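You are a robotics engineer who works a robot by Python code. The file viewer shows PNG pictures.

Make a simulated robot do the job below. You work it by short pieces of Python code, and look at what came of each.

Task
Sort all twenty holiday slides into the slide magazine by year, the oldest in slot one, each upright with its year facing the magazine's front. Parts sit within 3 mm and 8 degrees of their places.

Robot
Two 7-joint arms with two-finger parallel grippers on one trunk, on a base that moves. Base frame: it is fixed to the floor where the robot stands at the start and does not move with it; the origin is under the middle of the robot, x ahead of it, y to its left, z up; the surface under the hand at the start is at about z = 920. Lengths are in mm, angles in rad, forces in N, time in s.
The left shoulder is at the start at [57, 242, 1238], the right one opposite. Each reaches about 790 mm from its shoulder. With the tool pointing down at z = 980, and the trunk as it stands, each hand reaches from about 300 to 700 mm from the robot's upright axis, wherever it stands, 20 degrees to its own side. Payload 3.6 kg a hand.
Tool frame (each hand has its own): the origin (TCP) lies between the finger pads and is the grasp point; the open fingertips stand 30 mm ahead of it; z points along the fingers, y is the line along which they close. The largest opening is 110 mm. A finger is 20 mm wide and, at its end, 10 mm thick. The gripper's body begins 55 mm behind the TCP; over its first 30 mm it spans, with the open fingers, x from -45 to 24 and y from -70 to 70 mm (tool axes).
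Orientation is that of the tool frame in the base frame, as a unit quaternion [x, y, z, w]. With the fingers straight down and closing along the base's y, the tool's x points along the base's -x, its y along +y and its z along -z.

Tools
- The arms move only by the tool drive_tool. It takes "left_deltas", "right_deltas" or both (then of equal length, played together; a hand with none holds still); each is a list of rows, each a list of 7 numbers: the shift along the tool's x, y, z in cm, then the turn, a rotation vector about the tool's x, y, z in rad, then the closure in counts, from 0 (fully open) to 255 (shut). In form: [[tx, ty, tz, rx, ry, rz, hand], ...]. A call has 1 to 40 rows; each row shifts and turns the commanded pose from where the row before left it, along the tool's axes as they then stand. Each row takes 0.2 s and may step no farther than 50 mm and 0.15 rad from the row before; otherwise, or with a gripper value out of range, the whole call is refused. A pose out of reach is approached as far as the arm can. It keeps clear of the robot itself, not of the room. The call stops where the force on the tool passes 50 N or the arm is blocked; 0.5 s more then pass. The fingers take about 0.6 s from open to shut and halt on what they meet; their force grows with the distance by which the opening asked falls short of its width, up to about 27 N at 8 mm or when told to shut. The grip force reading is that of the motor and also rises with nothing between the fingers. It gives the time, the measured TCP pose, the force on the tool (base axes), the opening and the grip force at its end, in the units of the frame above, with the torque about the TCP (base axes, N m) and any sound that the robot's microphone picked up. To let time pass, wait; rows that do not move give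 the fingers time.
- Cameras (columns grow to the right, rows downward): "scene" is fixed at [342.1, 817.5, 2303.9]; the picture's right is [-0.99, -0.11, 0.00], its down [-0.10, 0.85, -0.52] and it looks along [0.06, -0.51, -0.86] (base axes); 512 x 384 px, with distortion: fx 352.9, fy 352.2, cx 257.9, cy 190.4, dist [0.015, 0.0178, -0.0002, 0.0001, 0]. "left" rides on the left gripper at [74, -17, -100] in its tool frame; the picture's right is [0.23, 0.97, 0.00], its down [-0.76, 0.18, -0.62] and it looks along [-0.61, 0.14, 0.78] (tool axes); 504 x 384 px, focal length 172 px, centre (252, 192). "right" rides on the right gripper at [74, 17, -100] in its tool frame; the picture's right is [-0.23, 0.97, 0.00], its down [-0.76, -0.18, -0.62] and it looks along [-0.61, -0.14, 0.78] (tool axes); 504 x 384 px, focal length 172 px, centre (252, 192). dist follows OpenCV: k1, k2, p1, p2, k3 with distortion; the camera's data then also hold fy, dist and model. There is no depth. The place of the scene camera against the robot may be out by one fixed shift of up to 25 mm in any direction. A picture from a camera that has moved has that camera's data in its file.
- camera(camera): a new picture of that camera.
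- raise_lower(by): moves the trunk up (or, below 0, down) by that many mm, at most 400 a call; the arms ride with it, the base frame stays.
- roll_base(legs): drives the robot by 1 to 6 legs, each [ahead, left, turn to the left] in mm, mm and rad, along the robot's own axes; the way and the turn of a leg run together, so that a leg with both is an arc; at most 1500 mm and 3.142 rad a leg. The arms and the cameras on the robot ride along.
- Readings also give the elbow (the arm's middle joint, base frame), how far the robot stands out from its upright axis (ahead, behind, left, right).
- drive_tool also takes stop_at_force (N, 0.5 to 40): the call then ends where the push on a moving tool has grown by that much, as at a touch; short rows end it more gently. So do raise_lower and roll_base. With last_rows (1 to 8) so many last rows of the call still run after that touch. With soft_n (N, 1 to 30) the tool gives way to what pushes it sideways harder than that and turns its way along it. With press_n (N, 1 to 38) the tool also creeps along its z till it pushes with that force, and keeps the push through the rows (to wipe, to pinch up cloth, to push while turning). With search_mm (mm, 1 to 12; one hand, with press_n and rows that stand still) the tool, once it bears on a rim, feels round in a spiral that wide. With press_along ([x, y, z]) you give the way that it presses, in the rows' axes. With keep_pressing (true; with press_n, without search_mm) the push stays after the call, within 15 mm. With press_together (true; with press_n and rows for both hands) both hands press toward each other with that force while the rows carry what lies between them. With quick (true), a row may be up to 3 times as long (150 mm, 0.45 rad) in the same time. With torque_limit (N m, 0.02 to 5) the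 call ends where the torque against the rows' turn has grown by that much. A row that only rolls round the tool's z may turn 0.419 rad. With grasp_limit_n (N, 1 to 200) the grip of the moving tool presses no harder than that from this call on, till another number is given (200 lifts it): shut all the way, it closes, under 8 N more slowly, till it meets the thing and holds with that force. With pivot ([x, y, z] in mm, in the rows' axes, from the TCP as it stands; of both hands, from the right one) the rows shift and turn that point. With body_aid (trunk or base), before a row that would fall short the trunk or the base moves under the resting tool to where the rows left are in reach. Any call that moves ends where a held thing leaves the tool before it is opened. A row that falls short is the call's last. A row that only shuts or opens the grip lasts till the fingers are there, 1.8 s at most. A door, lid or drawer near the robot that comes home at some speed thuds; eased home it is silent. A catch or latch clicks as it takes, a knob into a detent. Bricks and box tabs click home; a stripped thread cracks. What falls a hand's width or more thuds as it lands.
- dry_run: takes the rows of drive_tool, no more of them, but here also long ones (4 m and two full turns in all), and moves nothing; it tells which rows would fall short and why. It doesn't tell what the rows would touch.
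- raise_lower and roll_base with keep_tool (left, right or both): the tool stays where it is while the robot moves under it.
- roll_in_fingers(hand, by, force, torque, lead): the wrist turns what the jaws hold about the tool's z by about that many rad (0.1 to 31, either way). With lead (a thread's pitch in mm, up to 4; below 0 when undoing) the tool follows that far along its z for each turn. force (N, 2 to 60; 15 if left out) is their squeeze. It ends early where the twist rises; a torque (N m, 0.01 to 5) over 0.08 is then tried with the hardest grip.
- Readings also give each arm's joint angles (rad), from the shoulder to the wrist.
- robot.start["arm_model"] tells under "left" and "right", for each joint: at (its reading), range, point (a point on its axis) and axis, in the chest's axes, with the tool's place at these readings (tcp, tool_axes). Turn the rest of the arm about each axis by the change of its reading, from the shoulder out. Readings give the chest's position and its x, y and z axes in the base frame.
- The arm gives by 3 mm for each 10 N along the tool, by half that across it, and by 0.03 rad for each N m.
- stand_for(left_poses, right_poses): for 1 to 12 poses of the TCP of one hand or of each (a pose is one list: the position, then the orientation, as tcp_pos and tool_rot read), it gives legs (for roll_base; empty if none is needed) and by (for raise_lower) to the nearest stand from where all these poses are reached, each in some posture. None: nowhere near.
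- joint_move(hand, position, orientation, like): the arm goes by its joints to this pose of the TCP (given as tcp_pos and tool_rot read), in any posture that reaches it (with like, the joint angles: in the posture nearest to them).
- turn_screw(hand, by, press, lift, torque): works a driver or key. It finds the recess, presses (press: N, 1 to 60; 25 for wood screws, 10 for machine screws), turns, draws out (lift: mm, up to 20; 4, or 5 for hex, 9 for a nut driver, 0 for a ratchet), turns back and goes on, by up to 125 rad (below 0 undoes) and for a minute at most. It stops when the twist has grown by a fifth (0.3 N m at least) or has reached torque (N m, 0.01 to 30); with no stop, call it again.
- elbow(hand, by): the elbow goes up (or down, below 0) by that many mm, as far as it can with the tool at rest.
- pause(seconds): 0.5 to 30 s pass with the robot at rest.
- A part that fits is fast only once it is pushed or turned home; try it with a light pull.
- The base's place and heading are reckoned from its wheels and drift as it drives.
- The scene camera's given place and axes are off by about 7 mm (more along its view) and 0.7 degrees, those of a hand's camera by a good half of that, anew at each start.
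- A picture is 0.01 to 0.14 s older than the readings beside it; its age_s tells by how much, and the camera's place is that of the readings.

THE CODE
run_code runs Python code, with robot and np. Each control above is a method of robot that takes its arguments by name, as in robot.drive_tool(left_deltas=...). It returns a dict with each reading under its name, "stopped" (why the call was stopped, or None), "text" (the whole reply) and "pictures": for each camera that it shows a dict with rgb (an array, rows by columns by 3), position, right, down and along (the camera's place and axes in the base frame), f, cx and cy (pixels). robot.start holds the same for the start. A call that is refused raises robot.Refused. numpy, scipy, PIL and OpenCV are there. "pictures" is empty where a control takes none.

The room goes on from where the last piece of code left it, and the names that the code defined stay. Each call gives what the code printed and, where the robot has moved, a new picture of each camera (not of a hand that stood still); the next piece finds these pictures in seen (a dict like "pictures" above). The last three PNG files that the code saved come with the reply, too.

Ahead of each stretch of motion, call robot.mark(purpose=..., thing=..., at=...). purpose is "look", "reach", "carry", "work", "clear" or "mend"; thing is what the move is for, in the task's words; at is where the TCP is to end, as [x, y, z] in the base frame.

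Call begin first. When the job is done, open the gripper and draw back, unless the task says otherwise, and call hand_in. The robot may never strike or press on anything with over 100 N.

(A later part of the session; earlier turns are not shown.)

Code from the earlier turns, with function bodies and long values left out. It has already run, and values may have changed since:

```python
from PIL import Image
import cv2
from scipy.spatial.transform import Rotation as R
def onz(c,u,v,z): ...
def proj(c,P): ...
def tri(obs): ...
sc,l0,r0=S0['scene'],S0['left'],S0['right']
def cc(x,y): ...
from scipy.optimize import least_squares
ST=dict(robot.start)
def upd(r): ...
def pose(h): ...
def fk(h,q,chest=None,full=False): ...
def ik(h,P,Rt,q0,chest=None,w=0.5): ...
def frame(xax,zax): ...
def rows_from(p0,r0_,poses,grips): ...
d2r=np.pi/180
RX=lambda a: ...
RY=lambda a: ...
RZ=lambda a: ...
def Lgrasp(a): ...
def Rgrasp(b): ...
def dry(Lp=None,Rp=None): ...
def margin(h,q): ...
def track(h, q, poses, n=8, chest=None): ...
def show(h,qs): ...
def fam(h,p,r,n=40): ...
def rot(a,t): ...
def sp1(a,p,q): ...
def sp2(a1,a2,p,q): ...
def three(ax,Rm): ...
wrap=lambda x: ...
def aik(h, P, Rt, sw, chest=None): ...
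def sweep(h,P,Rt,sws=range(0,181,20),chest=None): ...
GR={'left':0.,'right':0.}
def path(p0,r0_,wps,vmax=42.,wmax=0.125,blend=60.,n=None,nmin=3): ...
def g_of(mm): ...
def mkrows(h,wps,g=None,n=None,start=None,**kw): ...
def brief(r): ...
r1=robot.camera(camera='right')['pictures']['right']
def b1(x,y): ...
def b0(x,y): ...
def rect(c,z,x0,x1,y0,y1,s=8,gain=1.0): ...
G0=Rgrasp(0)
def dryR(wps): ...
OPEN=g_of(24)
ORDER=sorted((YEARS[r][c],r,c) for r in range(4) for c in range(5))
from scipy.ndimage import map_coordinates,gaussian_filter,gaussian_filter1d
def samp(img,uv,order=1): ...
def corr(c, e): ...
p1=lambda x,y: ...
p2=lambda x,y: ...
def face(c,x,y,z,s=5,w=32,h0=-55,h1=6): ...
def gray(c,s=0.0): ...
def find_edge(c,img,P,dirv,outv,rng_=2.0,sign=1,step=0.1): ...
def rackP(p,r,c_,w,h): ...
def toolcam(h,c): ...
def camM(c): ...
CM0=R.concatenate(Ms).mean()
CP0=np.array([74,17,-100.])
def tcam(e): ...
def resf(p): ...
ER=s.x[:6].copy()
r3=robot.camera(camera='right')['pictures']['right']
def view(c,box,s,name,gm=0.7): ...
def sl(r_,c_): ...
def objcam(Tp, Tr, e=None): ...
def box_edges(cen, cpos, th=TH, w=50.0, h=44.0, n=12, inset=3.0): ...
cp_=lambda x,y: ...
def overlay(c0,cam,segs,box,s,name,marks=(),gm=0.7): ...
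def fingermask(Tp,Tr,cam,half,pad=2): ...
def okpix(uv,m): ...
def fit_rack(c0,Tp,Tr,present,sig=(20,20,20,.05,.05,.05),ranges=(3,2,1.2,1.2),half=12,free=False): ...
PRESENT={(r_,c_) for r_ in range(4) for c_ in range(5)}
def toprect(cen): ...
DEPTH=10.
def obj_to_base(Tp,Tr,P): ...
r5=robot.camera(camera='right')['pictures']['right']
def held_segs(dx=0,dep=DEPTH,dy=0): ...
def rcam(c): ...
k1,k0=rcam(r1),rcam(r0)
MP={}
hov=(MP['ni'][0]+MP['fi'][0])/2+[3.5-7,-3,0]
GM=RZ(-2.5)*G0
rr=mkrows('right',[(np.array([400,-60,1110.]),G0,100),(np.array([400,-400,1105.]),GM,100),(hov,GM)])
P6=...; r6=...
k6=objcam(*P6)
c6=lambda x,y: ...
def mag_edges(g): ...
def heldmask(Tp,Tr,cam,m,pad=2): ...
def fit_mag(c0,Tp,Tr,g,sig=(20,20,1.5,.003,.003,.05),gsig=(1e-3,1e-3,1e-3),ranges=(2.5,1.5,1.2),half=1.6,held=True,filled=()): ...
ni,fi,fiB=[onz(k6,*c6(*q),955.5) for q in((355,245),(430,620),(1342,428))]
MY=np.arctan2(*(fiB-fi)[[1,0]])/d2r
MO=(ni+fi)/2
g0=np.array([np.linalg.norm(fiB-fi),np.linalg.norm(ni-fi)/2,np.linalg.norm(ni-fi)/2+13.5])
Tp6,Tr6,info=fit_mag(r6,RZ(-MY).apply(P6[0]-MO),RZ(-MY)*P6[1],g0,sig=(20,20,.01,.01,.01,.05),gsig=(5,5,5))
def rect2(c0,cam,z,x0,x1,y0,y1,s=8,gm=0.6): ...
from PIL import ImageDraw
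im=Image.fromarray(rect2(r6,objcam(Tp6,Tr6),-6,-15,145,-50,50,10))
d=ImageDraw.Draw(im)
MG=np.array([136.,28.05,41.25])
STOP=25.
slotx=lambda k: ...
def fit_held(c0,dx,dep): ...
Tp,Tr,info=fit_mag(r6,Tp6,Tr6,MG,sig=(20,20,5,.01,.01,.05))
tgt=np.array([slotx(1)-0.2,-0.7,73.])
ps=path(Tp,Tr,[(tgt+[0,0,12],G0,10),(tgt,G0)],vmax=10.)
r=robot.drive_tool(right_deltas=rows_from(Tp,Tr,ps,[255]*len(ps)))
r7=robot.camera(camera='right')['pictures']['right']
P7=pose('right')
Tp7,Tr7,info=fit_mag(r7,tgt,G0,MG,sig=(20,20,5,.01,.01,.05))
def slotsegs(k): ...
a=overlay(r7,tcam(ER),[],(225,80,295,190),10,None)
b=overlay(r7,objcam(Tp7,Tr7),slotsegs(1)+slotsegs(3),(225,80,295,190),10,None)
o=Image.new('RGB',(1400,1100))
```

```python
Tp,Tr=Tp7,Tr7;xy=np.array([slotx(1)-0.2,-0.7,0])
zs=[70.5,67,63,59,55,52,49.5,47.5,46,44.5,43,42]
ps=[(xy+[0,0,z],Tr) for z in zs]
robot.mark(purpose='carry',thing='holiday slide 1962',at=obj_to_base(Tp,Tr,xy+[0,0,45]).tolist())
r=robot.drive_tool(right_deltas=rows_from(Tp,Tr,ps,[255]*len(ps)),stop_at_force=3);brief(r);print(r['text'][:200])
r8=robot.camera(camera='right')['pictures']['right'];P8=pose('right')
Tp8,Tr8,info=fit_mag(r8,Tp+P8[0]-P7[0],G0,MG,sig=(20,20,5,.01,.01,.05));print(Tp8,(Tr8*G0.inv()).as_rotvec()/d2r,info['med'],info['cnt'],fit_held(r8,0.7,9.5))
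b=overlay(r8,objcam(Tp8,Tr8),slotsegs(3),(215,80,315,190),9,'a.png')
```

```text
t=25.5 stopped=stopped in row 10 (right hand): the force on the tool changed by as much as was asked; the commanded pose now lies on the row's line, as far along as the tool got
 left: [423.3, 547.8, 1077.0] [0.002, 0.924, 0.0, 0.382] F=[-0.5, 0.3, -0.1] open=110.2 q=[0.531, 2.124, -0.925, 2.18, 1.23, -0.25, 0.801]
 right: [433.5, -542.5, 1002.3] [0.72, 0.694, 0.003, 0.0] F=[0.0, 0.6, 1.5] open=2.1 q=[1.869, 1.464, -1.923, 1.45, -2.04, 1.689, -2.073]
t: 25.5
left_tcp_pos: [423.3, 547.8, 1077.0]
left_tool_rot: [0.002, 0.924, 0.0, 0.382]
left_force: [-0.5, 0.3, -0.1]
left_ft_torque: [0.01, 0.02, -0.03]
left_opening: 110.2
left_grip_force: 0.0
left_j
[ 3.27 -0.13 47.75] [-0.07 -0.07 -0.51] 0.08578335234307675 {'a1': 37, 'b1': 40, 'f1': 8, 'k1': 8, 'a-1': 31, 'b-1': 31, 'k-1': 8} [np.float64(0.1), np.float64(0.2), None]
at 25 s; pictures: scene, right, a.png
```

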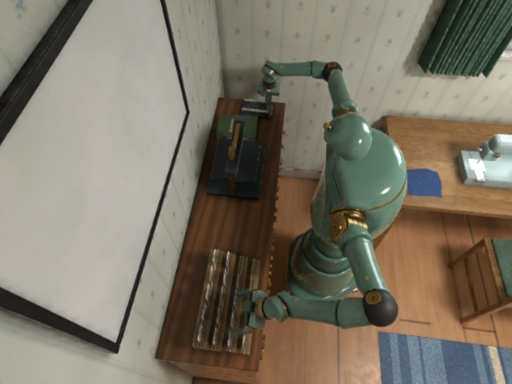

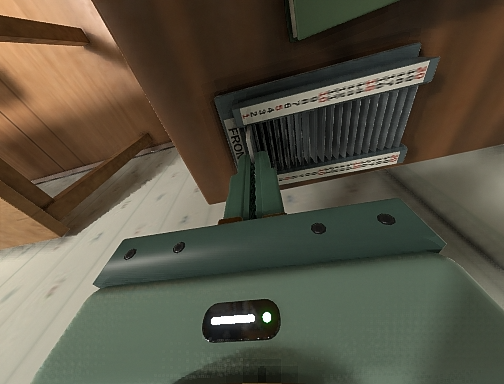

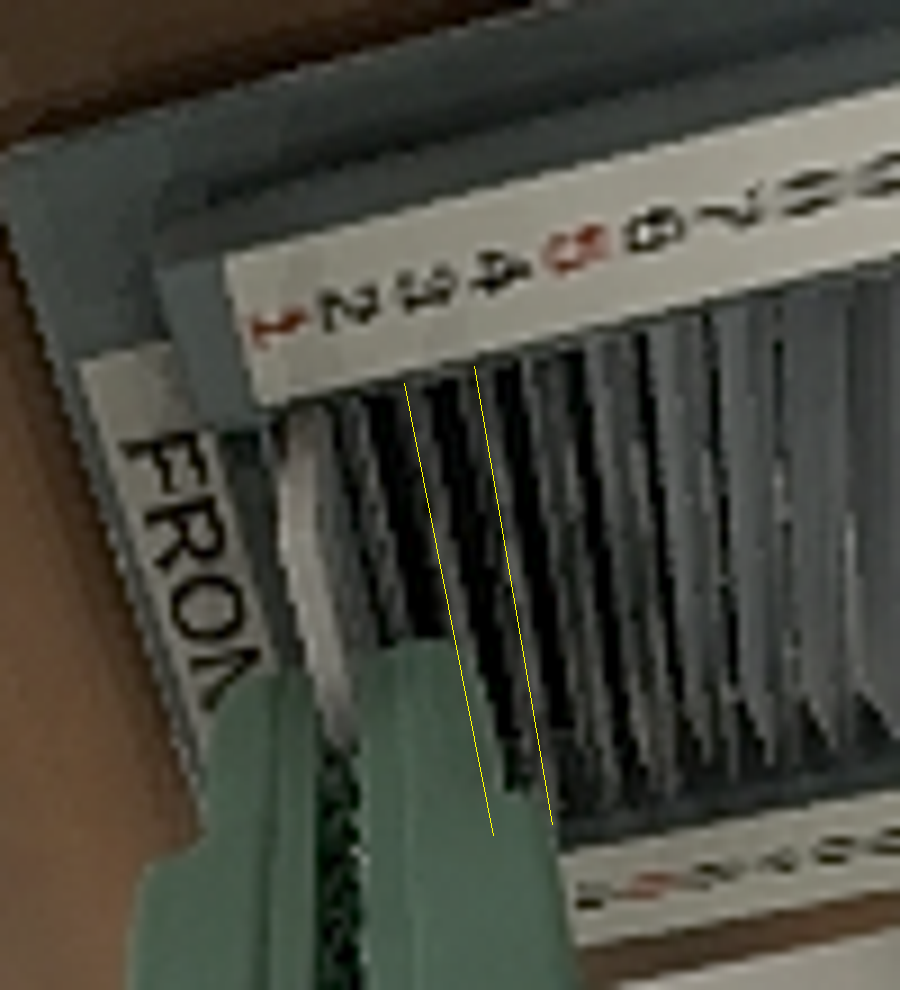

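```python
STOP=27.3
RACKW=(np.array([412.7,339.9,980.2]),RZ(0.1));MAGW=(np.array([427.5,-544.,954.8]),RZ(-2.1))
def mul(a,b): return (a[0]+a[1].apply(b[0]),a[1]*b[1])
def inv(a): return (-a[1].inv().apply(a[0]),a[1].inv())
def yaw_of(r_): m=r_.as_matrix();return np.arctan2(m[1,0]-m[0,1],m[0,0]+m[1,1])
def base_rep():
    ca=np.array(ST['chest axes']);th=np.arctan2(-ca[1][0],ca[1][1]);Rz=R.from_rotvec([0,0,th]);p=np.array(ST['chest position'])-Rz.apply([38,0,0]);p[2]=0;return (p,Rz)
def tool_rel(): return mul(inv(base_rep()),pose('right'))
def base_from(objW,Tp,Tr):
    Tw=mul(objW,(Tp,Tr));rel=tool_rel();th=yaw_of(Tw[1]*rel[1].inv());Rz=R.from_rotvec([0,0,th]);p=Tw[0]-Rz.apply(rel[0]);p[2]=0;return (p,Rz)
BW=base_from(MAGW,Tp8,Tr8);print(BW[0],yaw_of(BW[1]));LEGS=[];CROSS=0.04;BX=30.
def drive_to(x,y):
    global BW,BPREV
    d=BW[1].inv().apply(np.array([x,y,0])-BW[0]);th=yaw_of(BW[1]);turn=-th if abs(th)>0.012 else 0.
    d=R.from_rotvec([0,0,-turn/2]).apply(d);leg=[float(d[0]-CROSS*d[1]),float(d[1]),float(turn)]
    r=upd(robot.roll_base(legs=[leg]));BPREV=(BW,leg);BW=(np.array([x,y,0.]),R.from_rotvec([0,0,th+turn]))
    assert r['stopped'] is None,r['stopped']
def note_base(objW,Tp,Tr):
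    global BW
    B=base_from(objW,Tp,Tr);B0,leg=BPREV;d=B0[1].inv().apply(B[0]-B0[0]);LEGS.append((leg,d[:2],yaw_of(B[1])-yaw_of(B0[1])))
    print('  leg',np.round(leg,3),'true',d[:2],'landing error',(B[0]-BW[0])[:2],'heading %.4f'%yaw_of(B[1]));BW=B
def guess(objW):
    T=mul(inv(objW),mul(BW,tool_rel()));return T[0],T[1]
def coarse(img,Tp,Tr,P,O,m,span=26,yaws=(-1.5,-.75,0,.75,1.5),din=1.0):
    best=[];cam0=objcam(Tp,Tr);a=np.arange(-span,span+.1,1.);D=np.array([[x,y,0] for x in a for y in a])
    for yw in yaws:
        cam=objcam(Tp,RZ(yw)*Tr);Q=(P[None]-D[:,None]).reshape(-1,3);Oo=np.tile(O,(len(D),1))
        u=proj(cam,Q);n=proj(cam,Q+0.5*Oo[:,0])-u;t=proj(cam,Q+0.5*Oo[:,1])-u if False else proj(cam,Q+0.5*Oo[:,0])-u
        break
    return best
def coarse(img,Tp,Tr,edges,m,span=26,yaws=(-1.5,-.75,0,.75,1.5),cap=0.15):
    P=np.concatenate([e[0] for e in edges]);Dv=np.concatenate([np.tile(np.array(e[1],float),(len(e[0]),1)) for e in edges]);O=np.concatenate([np.tile(np.array(e[2],float),(len(e[0]),1)) for e in edges])
    a=np.arange(-span,span+.1,1.);D=np.array([[x,y,0] for x in a for y in a]);best=(-9,);img=gaussian_filter(img,0.6)
    for yw in yaws:
        cam=objcam(Tp,RZ(yw)*Tr);u0=proj(cam,P);t=proj(cam,P+.5*Dv)-u0;t/=np.linalg.norm(t,axis=1)[:,None];n=np.c_[-t[:,1],t[:,0]];n*=np.sign((n*(proj(cam,P+.5*O)-u0)).sum(1))[:,None]
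        u=proj(cam,(P[None]-D[:,None]).reshape(-1,3));N=np.tile(n,(len(D),1))
        sc_=np.clip(samp(img,u-1.2*N)-samp(img,u+1.2*N),-cap,cap)*okpix(u,m);sc_=sc_.reshape(len(D),-1).mean(1)/cap;k=sc_.argmax()
        if sc_[k]>best[0]: best=(sc_[k],Tp+D[k],RZ(yw)*Tr)
    return best
def locate_rack(c0,target,half=12):
    Tp,Tr=guess(RACKW);cam=objcam(Tp,Tr);m=fingermask(Tp,Tr,cam,half);E=[]
    for k in PRESENT:
        if -2<=k[1]-target[1]<=1:
            for rep in range(3 if k==target else 1): E+=[e for e in box_edges(sl(*k),cam['position'],h=36,n=8) if e[3][0]==2 or e[3][2]>0]
    sc_,Tp1,Tr1=coarse(c0['rgb'][...,2]/255.,Tp,Tr,E,m)
    Tp2,Tr2,info=fit_rack(c0,Tp1,RX(-0.2)*Tr1,PRESENT,sig=(20,20,1.5,.003,.003,.01),ranges=(2,1.5,1.2),half=half);info['score']=sc_;return Tp2,Tr2,info
YREL=[100,100,100,70]
def go(rr,check=True,**kw):
    if check:
        d=robot.dry_run(right_deltas=rr);assert 'every row' in d['text'],d['text']
    r=upd(robot.drive_tool(right_deltas=rr,**kw))
    if 'stop_at_force' not in kw: assert r['stopped'] is None,r['stopped']
    return r
def rep_of_world(P): return mul(base_rep(),mul(inv(BW),(np.array(P,float),G0)))[0]
def leave_and_reach(i):
    global RT,RPIC
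    yr,r_,c_=ORDER[i];name=f'holiday slide {yr}';T0=mul(BW,tool_rel())
    hovW=mul(RACKW,(sl(r_,c_)+[0,0,30+20],G0));Bd=np.array([BX,hovW[0][1]-YREL[r_],0]);pre=mul(BW,(hovW[0]-Bd,G0))
    robot.mark(purpose='clear',thing=f'holiday slide {ORDER[i-1][0]}',at=(pose('right')[0]+[0,0,45]).tolist())
    via2=(np.array([400,-10,1100.]),pre[1],100) if r_<2 else (np.array([405,pre[0][1]-15,1105.]),pre[1],75)
    ps=path(*T0,[(T0[0]+[0,0,55],T0[1],32),(np.array([400,-390,1100.]),G0,100),via2,pre])
    gs=np.minimum(OPEN+np.zeros(len(ps)),255);gs[:2]=g_of(11);gs[2]=g_of(17)
    rr=rows_from(*T0,ps,gs);d=robot.dry_run(right_deltas=rr);assert 'every row' in d['text'],d['text']
    go([[0,0,0,0,0,0,g_of(11)]],False)
    robot.mark(purpose='reach',thing=name,at=rep_of_world(hovW[0]).tolist())
    go(rr,False);GR['right']=OPEN
    drive_to(*Bd[:2])
    RPIC=robot.camera(camera='right')['pictures']['right'];Tp,Tr,info=locate_rack(RPIC,(r_,c_));RT=(Tp,Tr)
    print(yr,'hover offset',Tp-sl(r_,c_),(Tr*G0.inv()).as_rotvec()/d2r,'score %.2f n %d med %.2f'%(info['score'],info['n'],info['med']));note_base(RACKW,Tp,Tr)
    return info
def show_rack(name='a.png',s=3): return overlay(RPIC,objcam(*RT),[(toprect(sl(*k)),'red') for k in PRESENT if (sl(*k)-objcam(*RT)['position'])@objcam(*RT)['along']>50],(130,0,430,220),s,name)
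# test the coarse search on the old picture first
e_=[e for k in PRESENT if k[1]<2 for e in box_edges(sl(*k),np.array([75,70,170.]),h=36,n=8) if e[3][0]==2 or e[3][2]>0]
print(coarse(r3['rgb'][...,2]/255.,np.array([45,12,68.8]),G0,e_,fingermask(np.array([45,12,68.8]),G0,objcam(np.array([45,12,68.8]),G0),12))[:2])
PRESENT.discard((1,0));FILLED=[1]
info=leave_and_reach(1);show_rack()
```

```text
[34.49 45.1   0.  ] -0.01342216638460291
(np.float64(0.7464791473261454), array([60. , -1. , 68.8]))
1964 hover offset [-10.18   2.19  52.17] [ 0.07 -0.26  0.31] score 0.44 n 216 med 0.15
  leg [-16.85 264.76   0.01] true [-16.05 262.36] landing error [-8.04 -2.24] heading 0.0075
at 33 s; pictures: scene, right, left, a.png
```

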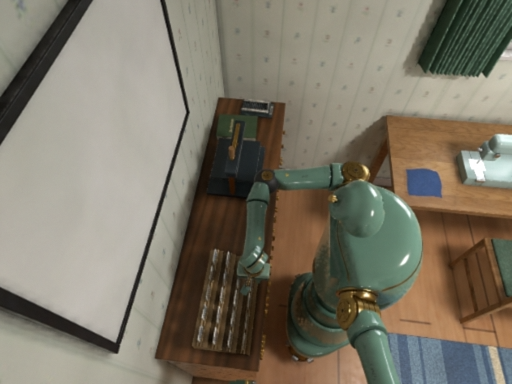

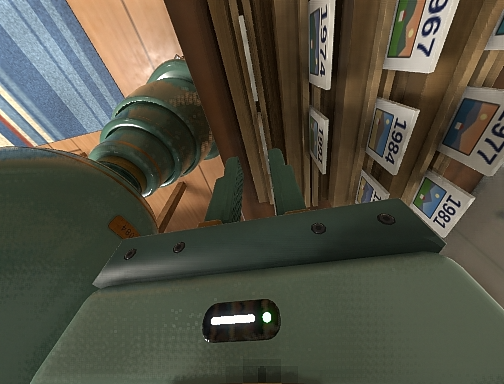

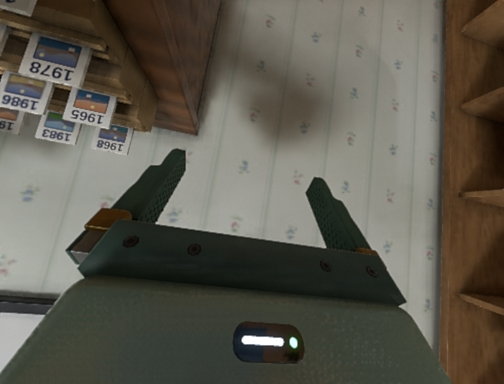

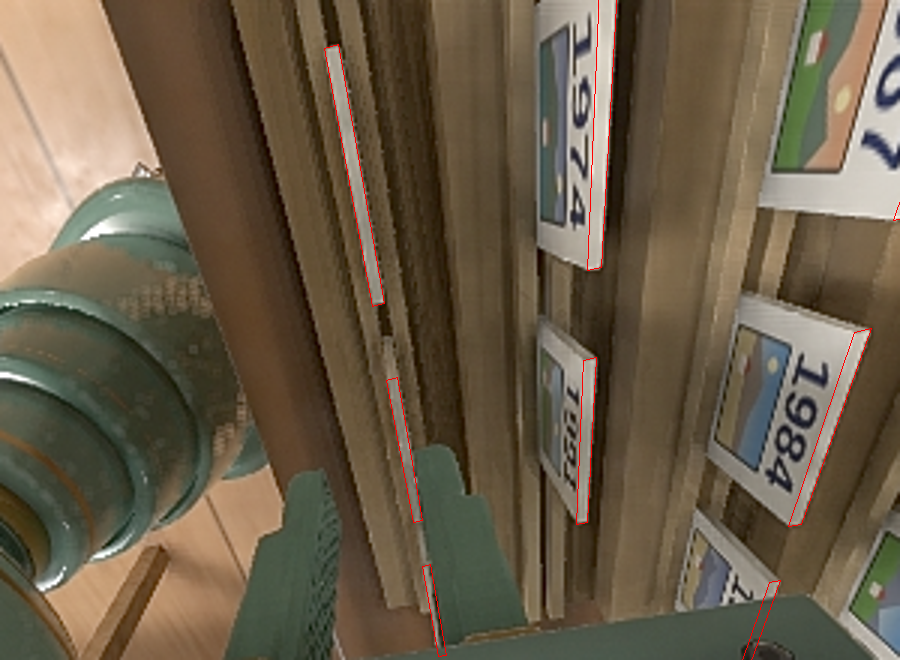

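```python
MAGW=(np.array([427.5,-544.,954.8]),RZ(-1.65))
def pick(i):
    global HELD,RT,RPIC
    yr,r_,c_=ORDER[i];name=f'holiday slide {yr}';Tp,Tr=RT;tgt=sl(r_,c_)+[0,0,30-DEPTH];Gt=RX(-0.2)*G0
    assert np.abs((Tp-tgt)[:2]).max()<28 and 25<Tp[2]-tgt[2]<40
    ps=path(Tp,Tr,[(tgt+[0,0,19],Gt,8),(tgt,Gt)],vmax=9.)
    robot.mark(purpose='reach',thing=name,at=obj_to_base(Tp,Tr,tgt).tolist())
    go(rows_from(Tp,Tr,ps,np.linspace(OPEN,g_of(16),len(ps))))
    RPIC=robot.camera(camera='right')['pictures']['right'];Tp,Tr,info=fit_rack(RPIC,tgt,Gt,PRESENT,sig=(2,2,1,.004,.004,.008),ranges=(2,1.5,1.2),half=8);RT=(Tp,Tr);e=Tp-tgt
    print('  at grip: error',e,(Tr*G0.inv()).as_rotvec()/d2r,'n',info['n'],'med %.2f'%info['med'])
    assert abs(e[0])<2.0 and abs(e[1])<3 and abs(e[2])<2,'grip pose off'
    s_=Tr.inv().apply(sl(r_,c_)-Tp);HELD=dict(dx=s_[0],dep=30-s_[2],roll=(Tr*G0.inv()).as_rotvec()[0]/d2r)
    up=np.array([min(Tp[0],8.),Tp[1],max(122.,Tp[2]+66)])
    ps=path(Tp,Tr,[(Tp+[0,0,60],Tr,35),(up,Tr)],vmax=26.) if r_ else path(Tp,Tr,[(up,Tr)],vmax=26.)
    robot.mark(purpose='carry',thing=name,at=rep_of_world(mul(MAGW,(np.array([slotx(i+1),0,59]),G0))[0]).tolist())
    r=go([[0,0,0,0,0,0,255.]]*2+rows_from(Tp,Tr,ps,[255]*len(ps)));GR['right']=255.;PRESENT.discard((r_,c_))
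    print('  held',{k:round(float(v),2) for k,v in HELD.items()},'opening',r['right_opening'],'force',r['right_force'])
    assert r['right_opening']>1.2,'nothing held?'
def locate_mag(c0,Tp,Tr,wide,held=True,half=1.6):
    sc_=1
    if wide:
        cam=objcam(Tp,Tr);m=heldmask(Tp,Tr,cam,fingermask(Tp,Tr,cam,half));E=mag_edges(MG);E=E+[e for e in E if e[3][0] in'fk']*3
        sc_,Tp,Tr=coarse(gray(c0),Tp,Tr,E,m,cap=0.2);Tr=RX(-0.2)*Tr
    Tp,Tr,info=fit_mag(c0,Tp,Tr,MG,sig=(10,10,2.5,.004,.004,.02),ranges=(2.2,1.5,1.2),filled=FILLED,held=held,half=half);info['score']=sc_;return Tp,Tr,info
def carry(i):
    global MT,MPIC
    k=i+1;drive_to(BX,60-1.5*i);T0=mul(BW,tool_rel());hov=mul(MAGW,(np.array([slotx(k),0,113.]),G0))
    ps=path(*T0,[(np.array([400,-40,1108.]),G0,100),(np.array([400,-390,1105.]),hov[1],100),hov])
    go(rows_from(*T0,ps,[255]*len(ps)))
    MPIC=robot.camera(camera='right')['pictures']['right'];Tp,Tr,info=locate_mag(MPIC,*guess(MAGW),True);MT=(Tp,Tr)
    print('  over slot',k,'offset',Tp-[slotx(k),0,0],(Tr*G0.inv()).as_rotvec()/d2r,'score %.2f med %.2f'%(info['score'],info['med']),info['cnt'],'held px',fit_held(MPIC,HELD['dx'],HELD['dep']));note_base(MAGW,Tp,Tr)
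    return info
def mag_im(k,box=None,s=6):
    cam=objcam(*MT);segs=slotsegs(k)
    for sg in(1,-1): segs.append((np.array([[0,sg*MG[1],0],[MG[0],sg*MG[1],0],[MG[0],sg*MG[2],0],[0,sg*MG[2],0],[0,sg*MG[1],0]]),'cyan'))
    if box is None:
        uv=proj(cam,[[-10,45,0],[146,45,0],[-10,-45,0],[146,-45,0]]);box=(int(max(uv[:,0].min(),0)),int(max(uv[:,1].min(),0)),int(uv[:,0].max()),int(uv[:,1].max())+10)
    return overlay(MPIC,cam,segs,box,s,None)
pick(1);info=carry(1);mag_im(2,s=7).save('a.png')
```

```text
at grip: error [ 0.79  0.57 -0.37] [-0.08 -0.09 -0.17] n 180 med 0.12
  held {'dx': -0.55, 'dep': 10.37, 'roll': -0.08} opening 2.1 force [-0.6, -1.5, -0.2]
  over slot 2 offset [ -0.93   0.44 113.43] [-0.29  0.07  0.18] score 0.81 med 0.09 {'a1': 37, 'b1': 40, 'f1': 5, 'k1': 8, 'a-1': 33, 'b-1': 29, 'k-1': 7} held px [np.float64(0.0), np.float64(0.2), np.float64(0.0)]
  leg [  16.15 -249.21    0.  ] true [   4.47 -249.46] landing error [-1.71 -0.26] heading 0.0093
at 44 s; pictures: scene, right, left, a.png
```

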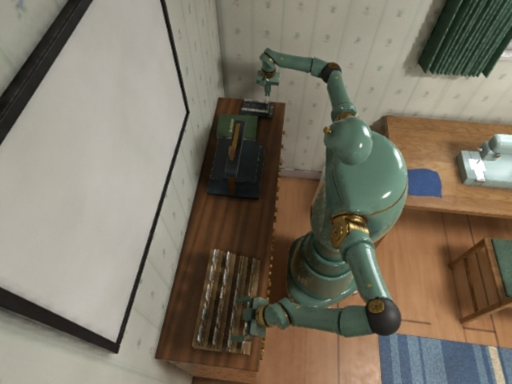

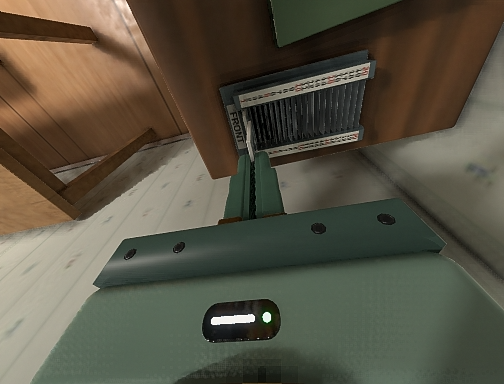

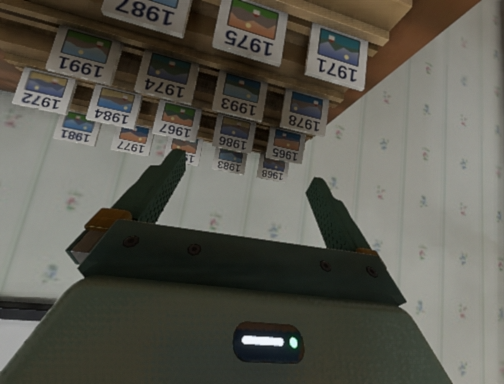

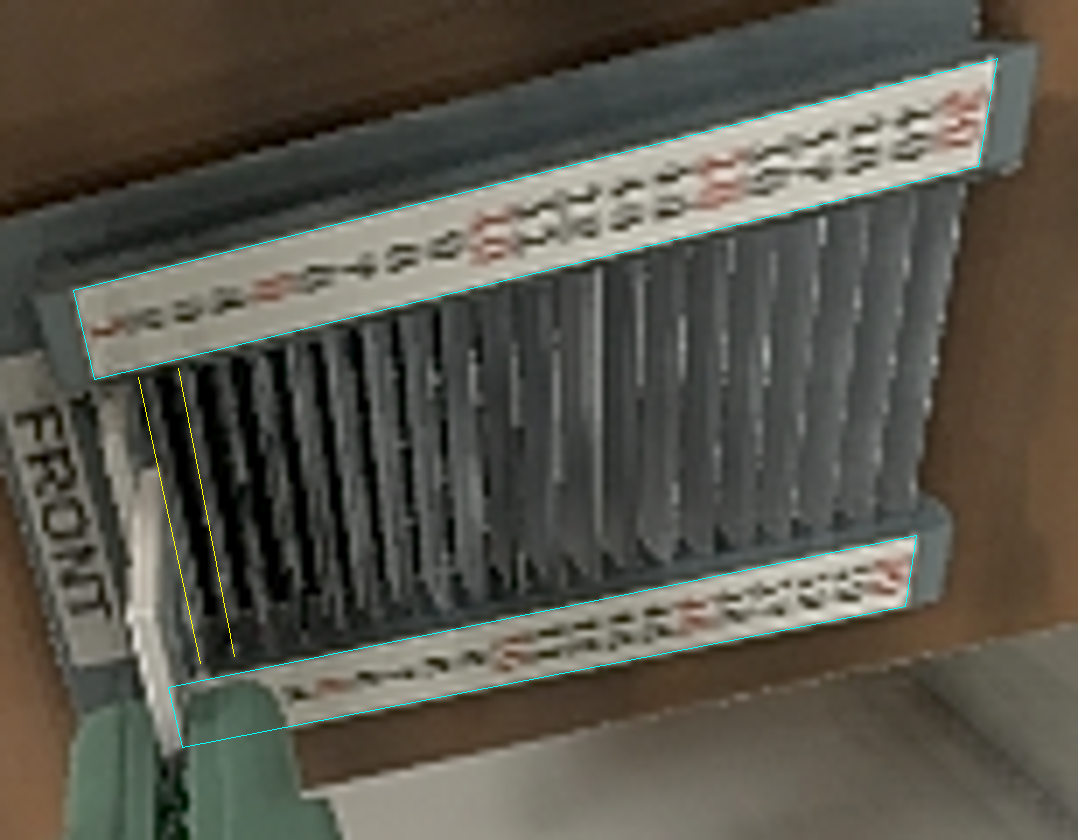

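```python
def stood(k,col='red'): return [(np.array([[slotx(k)-1.6,25,0],[slotx(k)-1.6,25,STOP],[slotx(k)-1.6,-25,STOP],[slotx(k)+1.6,-25,STOP],[slotx(k)+1.6,25,STOP],[slotx(k)-1.6,25,STOP]]),col)]
def closeup(k,segs=True,s=8):
    return overlay(MPIC,objcam(*MT),(slotsegs(k)+[q for j in FILLED[-2:] for q in stood(j)]) if segs else [],(220,85,285,175),s,None)
def hcat(ims,name):
    o=Image.new('RGB',(sum(i.width for i in ims),max(i.height for i in ims)));x=0
    for i in ims: o.paste(i,(x,0));x+=i.width
    o.save(name)
ZREL=STOP+30+2.0
def bottom_mid(Tp,Tr): return Tp+Tr.apply([HELD['dx'],0.1,80-HELD['dep']])
def insert(i):
    global MT,MPIC,IMS
    k=i+1;name=f'holiday slide {ORDER[i][0]}';Tp,Tr=MT;IMS=[closeup(k)];Gt=RX(-0.15)*G0
    tgt=np.array([slotx(k),0,5.])-Gt.apply([HELD['dx'],0.1,80-HELD['dep']]);lat=np.linalg.norm((Tp-tgt)[:2]);assert lat<26
    ps=path(Tp,Tr,[(np.r_[tgt[:2],Tp[2]-7],Gt,6),(tgt,Gt)] if lat>1.5 else [(tgt,Gt)],vmax=9. if lat>4 else 12.)
    robot.mark(purpose='carry',thing=name,at=obj_to_base(Tp,Tr,np.r_[tgt[:2],ZREL]).tolist())
    r=go(rows_from(Tp,Tr,ps,[255]*len(ps)))
    MPIC=robot.camera(camera='right')['pictures']['right'];Tp,Tr,info=locate_mag(MPIC,tgt,Gt,False);MT=(Tp,Tr);IMS.append(closeup(k))
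    e=bottom_mid(Tp,Tr)-[slotx(k),0,0];hp=fit_held(MPIC,HELD['dx'],HELD['dep'])
    print('  at mouth: lower edge',e,(Tr*G0.inv()).as_rotvec()/d2r,'med %.2f'%info['med'],'held px',hp,'F',r['right_force'])
    assert abs(e[0])<2.5 and abs(e[1])<3 and info['med']<0.25,'mouth pose off'
    xy=Tp[:2]-e[:2];ps=[(np.r_[xy,z],Tr) for z in Tp[2]+(ZREL-Tp[2])*np.array([.15,.4,.65,.87,1.])]
    r=go(rows_from(Tp,Tr,ps,[255]*len(ps)),False,stop_at_force=4)
    MPIC=robot.camera(camera='right')['pictures']['right'];Tp,Tr,info=locate_mag(MPIC,ps[-1][0],Tr,False);MT=(Tp,Tr);IMS.append(closeup(k))
    e=bottom_mid(Tp,Tr)-[slotx(k),0,0];print('  in slot: lower edge',e,'tcp z %.1f'%Tp[2],'F',r['right_force'],'stopped',r['stopped'],'held px',fit_held(MPIC,HELD['dx'],HELD['dep']))
    assert r['stopped'] is None and e[2]<-8 and abs(e[0])<1.5,'not in the slot'
    FILLED.append(k)
try: insert(1)
finally: hcat(IMS,'a.png')
```

```text
at mouth: lower edge [ 1.31 -0.39  5.07] [-0.28  0.05  0.11] med 0.10 held px [np.float64(-0.0), np.float64(0.2), np.float64(0.1)] F [0.6, -0.3, 0.8]
  in slot: lower edge [ -0.3    0.56 -10.48] tcp z 59.2 F [0.8, -0.3, 0.3] stopped None held px [np.float64(-0.15), np.float64(0.2), np.float64(-2.2)]
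at 47 s; pictures: scene, right, a.png
```

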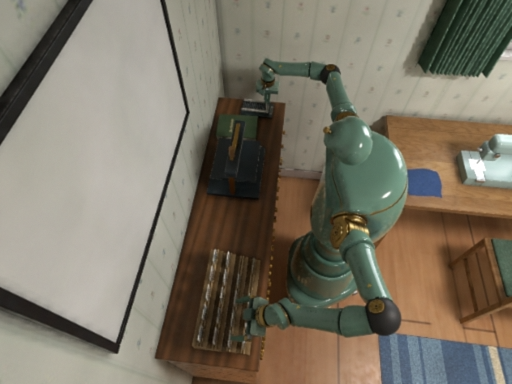

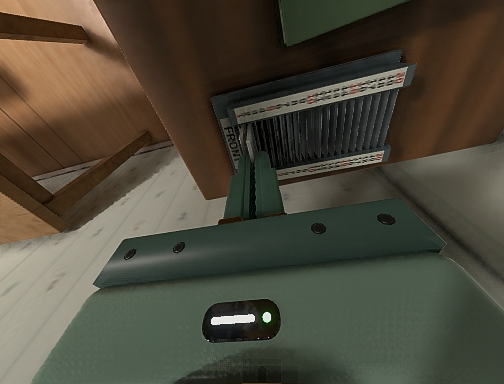

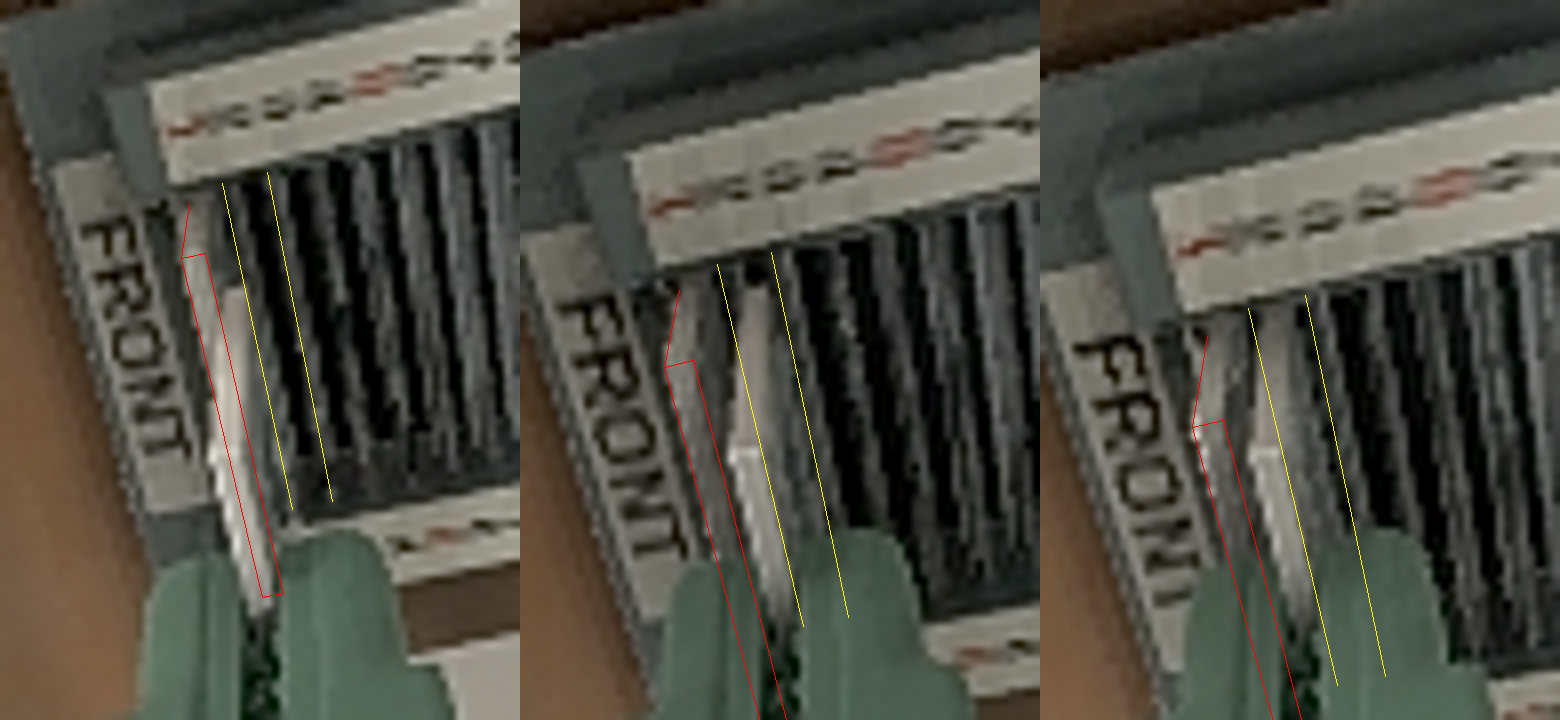

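```python
def top_check(c0,T,k):
    cam=objcam(*T);img=gray(c0)
    P=np.c_[np.full(6,slotx(k)-1.6),np.linspace(14,23,6),np.full(6,STOP)];uv,n,st=find_edge(cam,img,P,[0,1,0],[-1,0,0],2.5,-1);e=((uv-proj(cam,P))*n).sum(1)
    P2=np.c_[np.full(6,slotx(k)+1.6),np.linspace(14,23,6),np.full(6,STOP)];uv2,n2,st2=find_edge(cam,img,P2,[0,1,0],[1,0,0],2.5,-1);e2=((uv2-proj(cam,P2))*n2).sum(1)
    return round(float(np.median(e)),2),round(float(np.median(e2)),2)
def release(i):
    global MT,MPIC
    k=i+1;robot.mark(purpose='clear',thing=f'holiday slide {ORDER[i][0]}',at=(pose('right')[0]+[0,0,45]).tolist())
    r=go([[0,0,0,0,0,0,g_of(11)]],False)
    MPIC=robot.camera(camera='right')['pictures']['right'];Tp,Tr,info=locate_mag(MPIC,*MT,False,held=True,half=5.5);MT=(Tp,Tr)
    IMS.append(closeup(k));print('  released: opening',r['right_opening'],'top edge px',top_check(MPIC,MT,k),[l for l in r['text'].split('\n') if 'sound' in l or 'heard' in l])
print('before',top_check(MPIC,MT,2));release(1);hcat([IMS[-2],IMS[-1],closeup(2,False)],'a.png')
```

```text
before (2.3, -2.45)
  released: opening 11.2 top edge px (0.15, -0.4) []
at 47 s; pictures: scene, right, a.png
```

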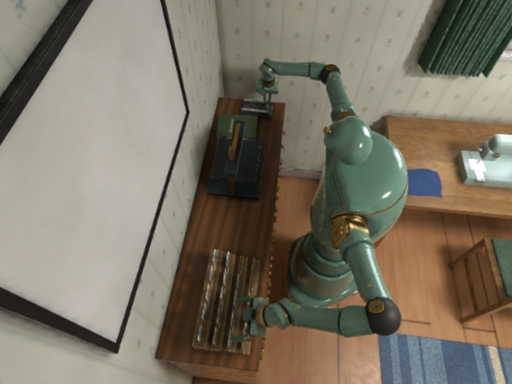

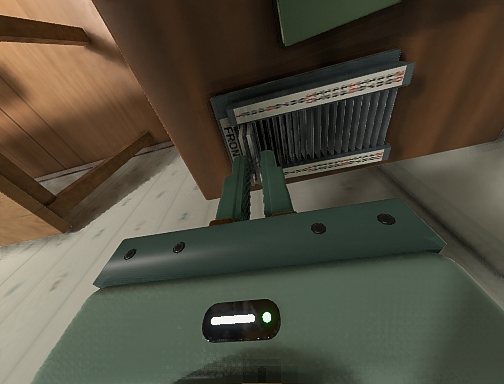

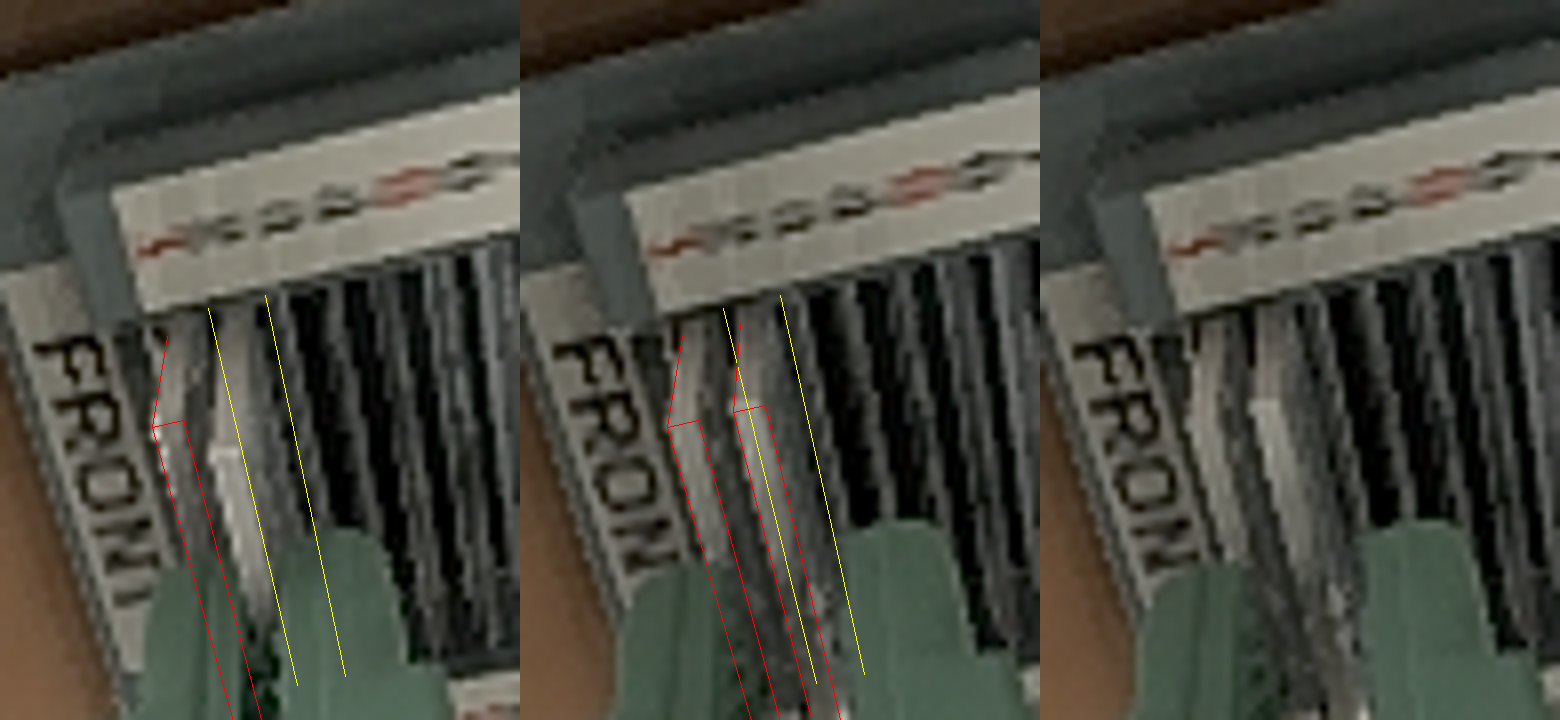

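```python
def leave_and_reach(i):
    global RT,RPIC
    yr,r_,c_=ORDER[i];name=f'holiday slide {yr}';T0=mul(BW,tool_rel())
    hovW=mul(RACKW,(sl(r_,c_)+[0,0,30+20],G0));Bd=np.array([BX,hovW[0][1]-YREL[r_],0])
    th=yaw_of(BW[1]);Bn=(Bd,R.from_rotvec([0,0,0 if abs(th)>0.012 else th]));pre=mul(BW,mul(inv(Bn),hovW))
    via2=(np.array([400,-10,1100.]),pre[1],100) if r_<2 else (np.array([405,pre[0][1]-15,1105.]),pre[1],75)
    ps=path(*T0,[(T0[0]+[0,0,55],T0[1],32),(np.array([400,-390,1100.]),G0,100),via2,pre])
    gs=OPEN+np.zeros(len(ps));gs[:2]=g_of(11);gs[2]=g_of(17)
    robot.mark(purpose='reach',thing=name,at=rep_of_world(hovW[0]).tolist())
    go(rows_from(*T0,ps,gs));GR['right']=OPEN
    drive_to(*Bd[:2])
    RPIC=robot.camera(camera='right')['pictures']['right'];Tp,Tr,info=locate_rack(RPIC,(r_,c_));RT=(Tp,Tr)
    print(yr,'hover offset',Tp-sl(r_,c_),(Tr*G0.inv()).as_rotvec()/d2r,'score %.2f n %d med %.2f'%(info['score'],info['n'],info['med']));note_base(RACKW,Tp,Tr)
    return info
info=leave_and_reach(2);show_rack();print(ST['stands out'])
```

```text
1965 hover offset [-9.84 -0.39 52.36] [-0.15 -0.19 -0.07] score 0.32 n 147 med 0.12
  leg [-12.45 461.8    0.  ] true [  1.48 468.6 ] landing error [-4.61  6.76] heading 0.0028
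[536.0, 291.0, 590.0, 301.0]
at 56 s; pictures: scene, right, left, a.png
```

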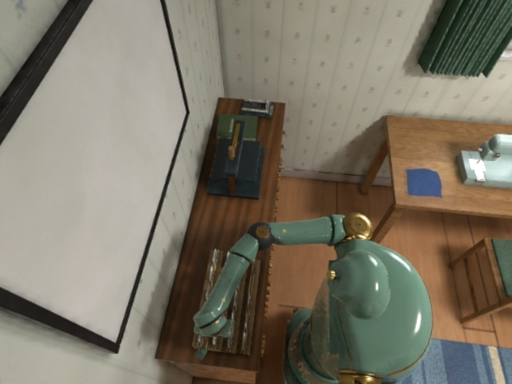

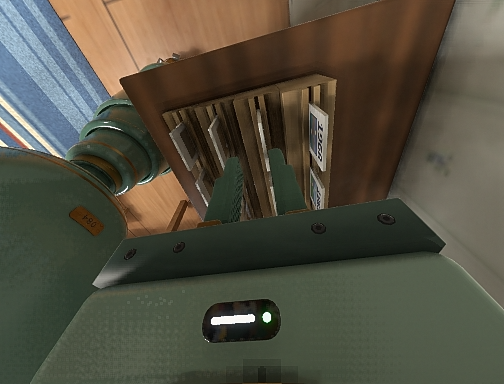

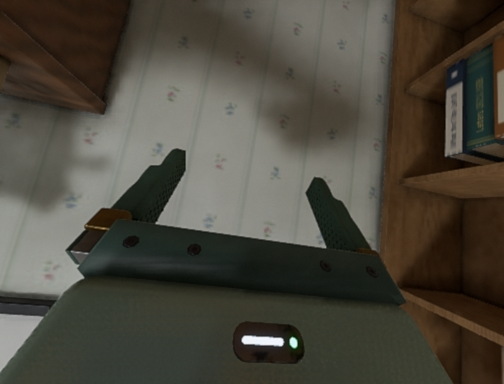

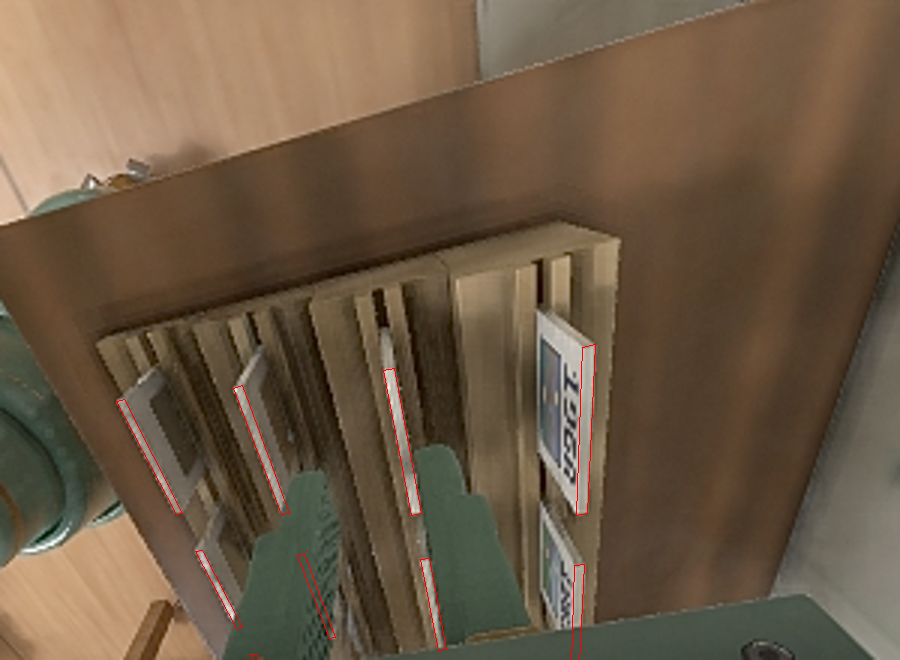

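```python
LOG=[]
def net(rr):
    p=np.zeros(3);r_=R.identity()
    for w in rr: p=p+r_.apply(np.array(w[:3])*10);r_=r_*R.from_rotvec(w[3:6])
    return p,r_
def go(rr,check=True,**kw):
    if check:
        d=robot.dry_run(right_deltas=rr);assert 'every row' in d['text'],d['text']
    a=tool_rel();r=upd(robot.drive_tool(right_deltas=rr,**kw));LOG.append((a,net(rr),tool_rel()))
    if 'stop_at_force' not in kw: assert r['stopped'] is None,r['stopped']
    return r
def rface(k,s=8):
    P=sl(*k);im=face(objcam(*RT)|{'rgb':RPIC['rgb']},P[0]-1.6,P[1],P[2],s,28,-24,3);return Image.fromarray((255*(im/255.)**0.7).astype(np.uint8))
def checks(info,lo): assert info['score']>lo and info['med']<0.3,'poor fit'
IMS=[];f0=rface((3,4));pick(2);f1=rface((3,4));hcat([f0,f1],'b.png')
info=carry(2);checks(info,0.55)
try: insert(2);release(2)
finally: hcat([im.crop((100,150,420,720)) for im in IMS],'a.png')
for a,n_,b in LOG: print((b[0]-a[0]-a[1].apply(n_[0])).round(1),(b[1]*(a[1]*n_[1]).inv()).as_rotvec()*1000,np.linalg.norm(n_[0]).round())
```

```text
at grip: error [0.3  0.32 0.09] [-0.15  0.14 -0.07] n 154 med 0.12
  held {'dx': -0.27, 'dep': 9.91, 'roll': -0.15} opening 1.9 force [0.4, 0.2, -0.3]
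  over slot 3 offset [ 14.56  -7.64 113.06] [-0.43 -0.05  0.46] score 0.78 med 0.11 {'a1': 34, 'b1': 40, 'f1': 6, 'k1': 8, 'a-1': 30, 'b-1': 26, 'k-1': 8} held px [np.float64(0.05), np.float64(0.1), np.float64(0.0)]
  leg [  22.08 -469.85    0.  ] true [  11.98 -482.17] landing error [  8.73 -12.3 ] heading 0.0090
  at mouth: lower edge [ 0.64 -1.38  5.44] [ 0.01  0.1  -0.09] med 0.15 held px [np.float64(-0.05), np.float64(0.0), np.float64(-0.1)] F [-1.3, -0.1, -1.0]
  in slot: lower edge [ -0.13   0.27 -10.86] tcp z 59.2 F [0.7, 0.3, -0.1] stopped None held px [np.float64(-0.15), np.float64(0.1), np.float64(-1.7)]
  released: opening 11.0 top edge px (-0.1, -0.3) []
[ 1.6  1.5 -1.1] [ 0.86  2.4  -4.11] 34.0
[-1.3 -0.1  1.9] [-0.   0.   0.1] 113.0
[1.9 1.7 0.1] [-0.06 -2.83  1.81] 697.0
[ 0.8 -2.3  0.9] [ 0.85  1.98 -0.49] 42.0
[-0.4  2.  -0.3] [-0.07 -2.83 -0.01] 16.0
[-0.3 -0.1  0.2] [0.07 2.83 0.01] 0.0
at 72 s; pictures: scene, right, left, b.png, a.png
```

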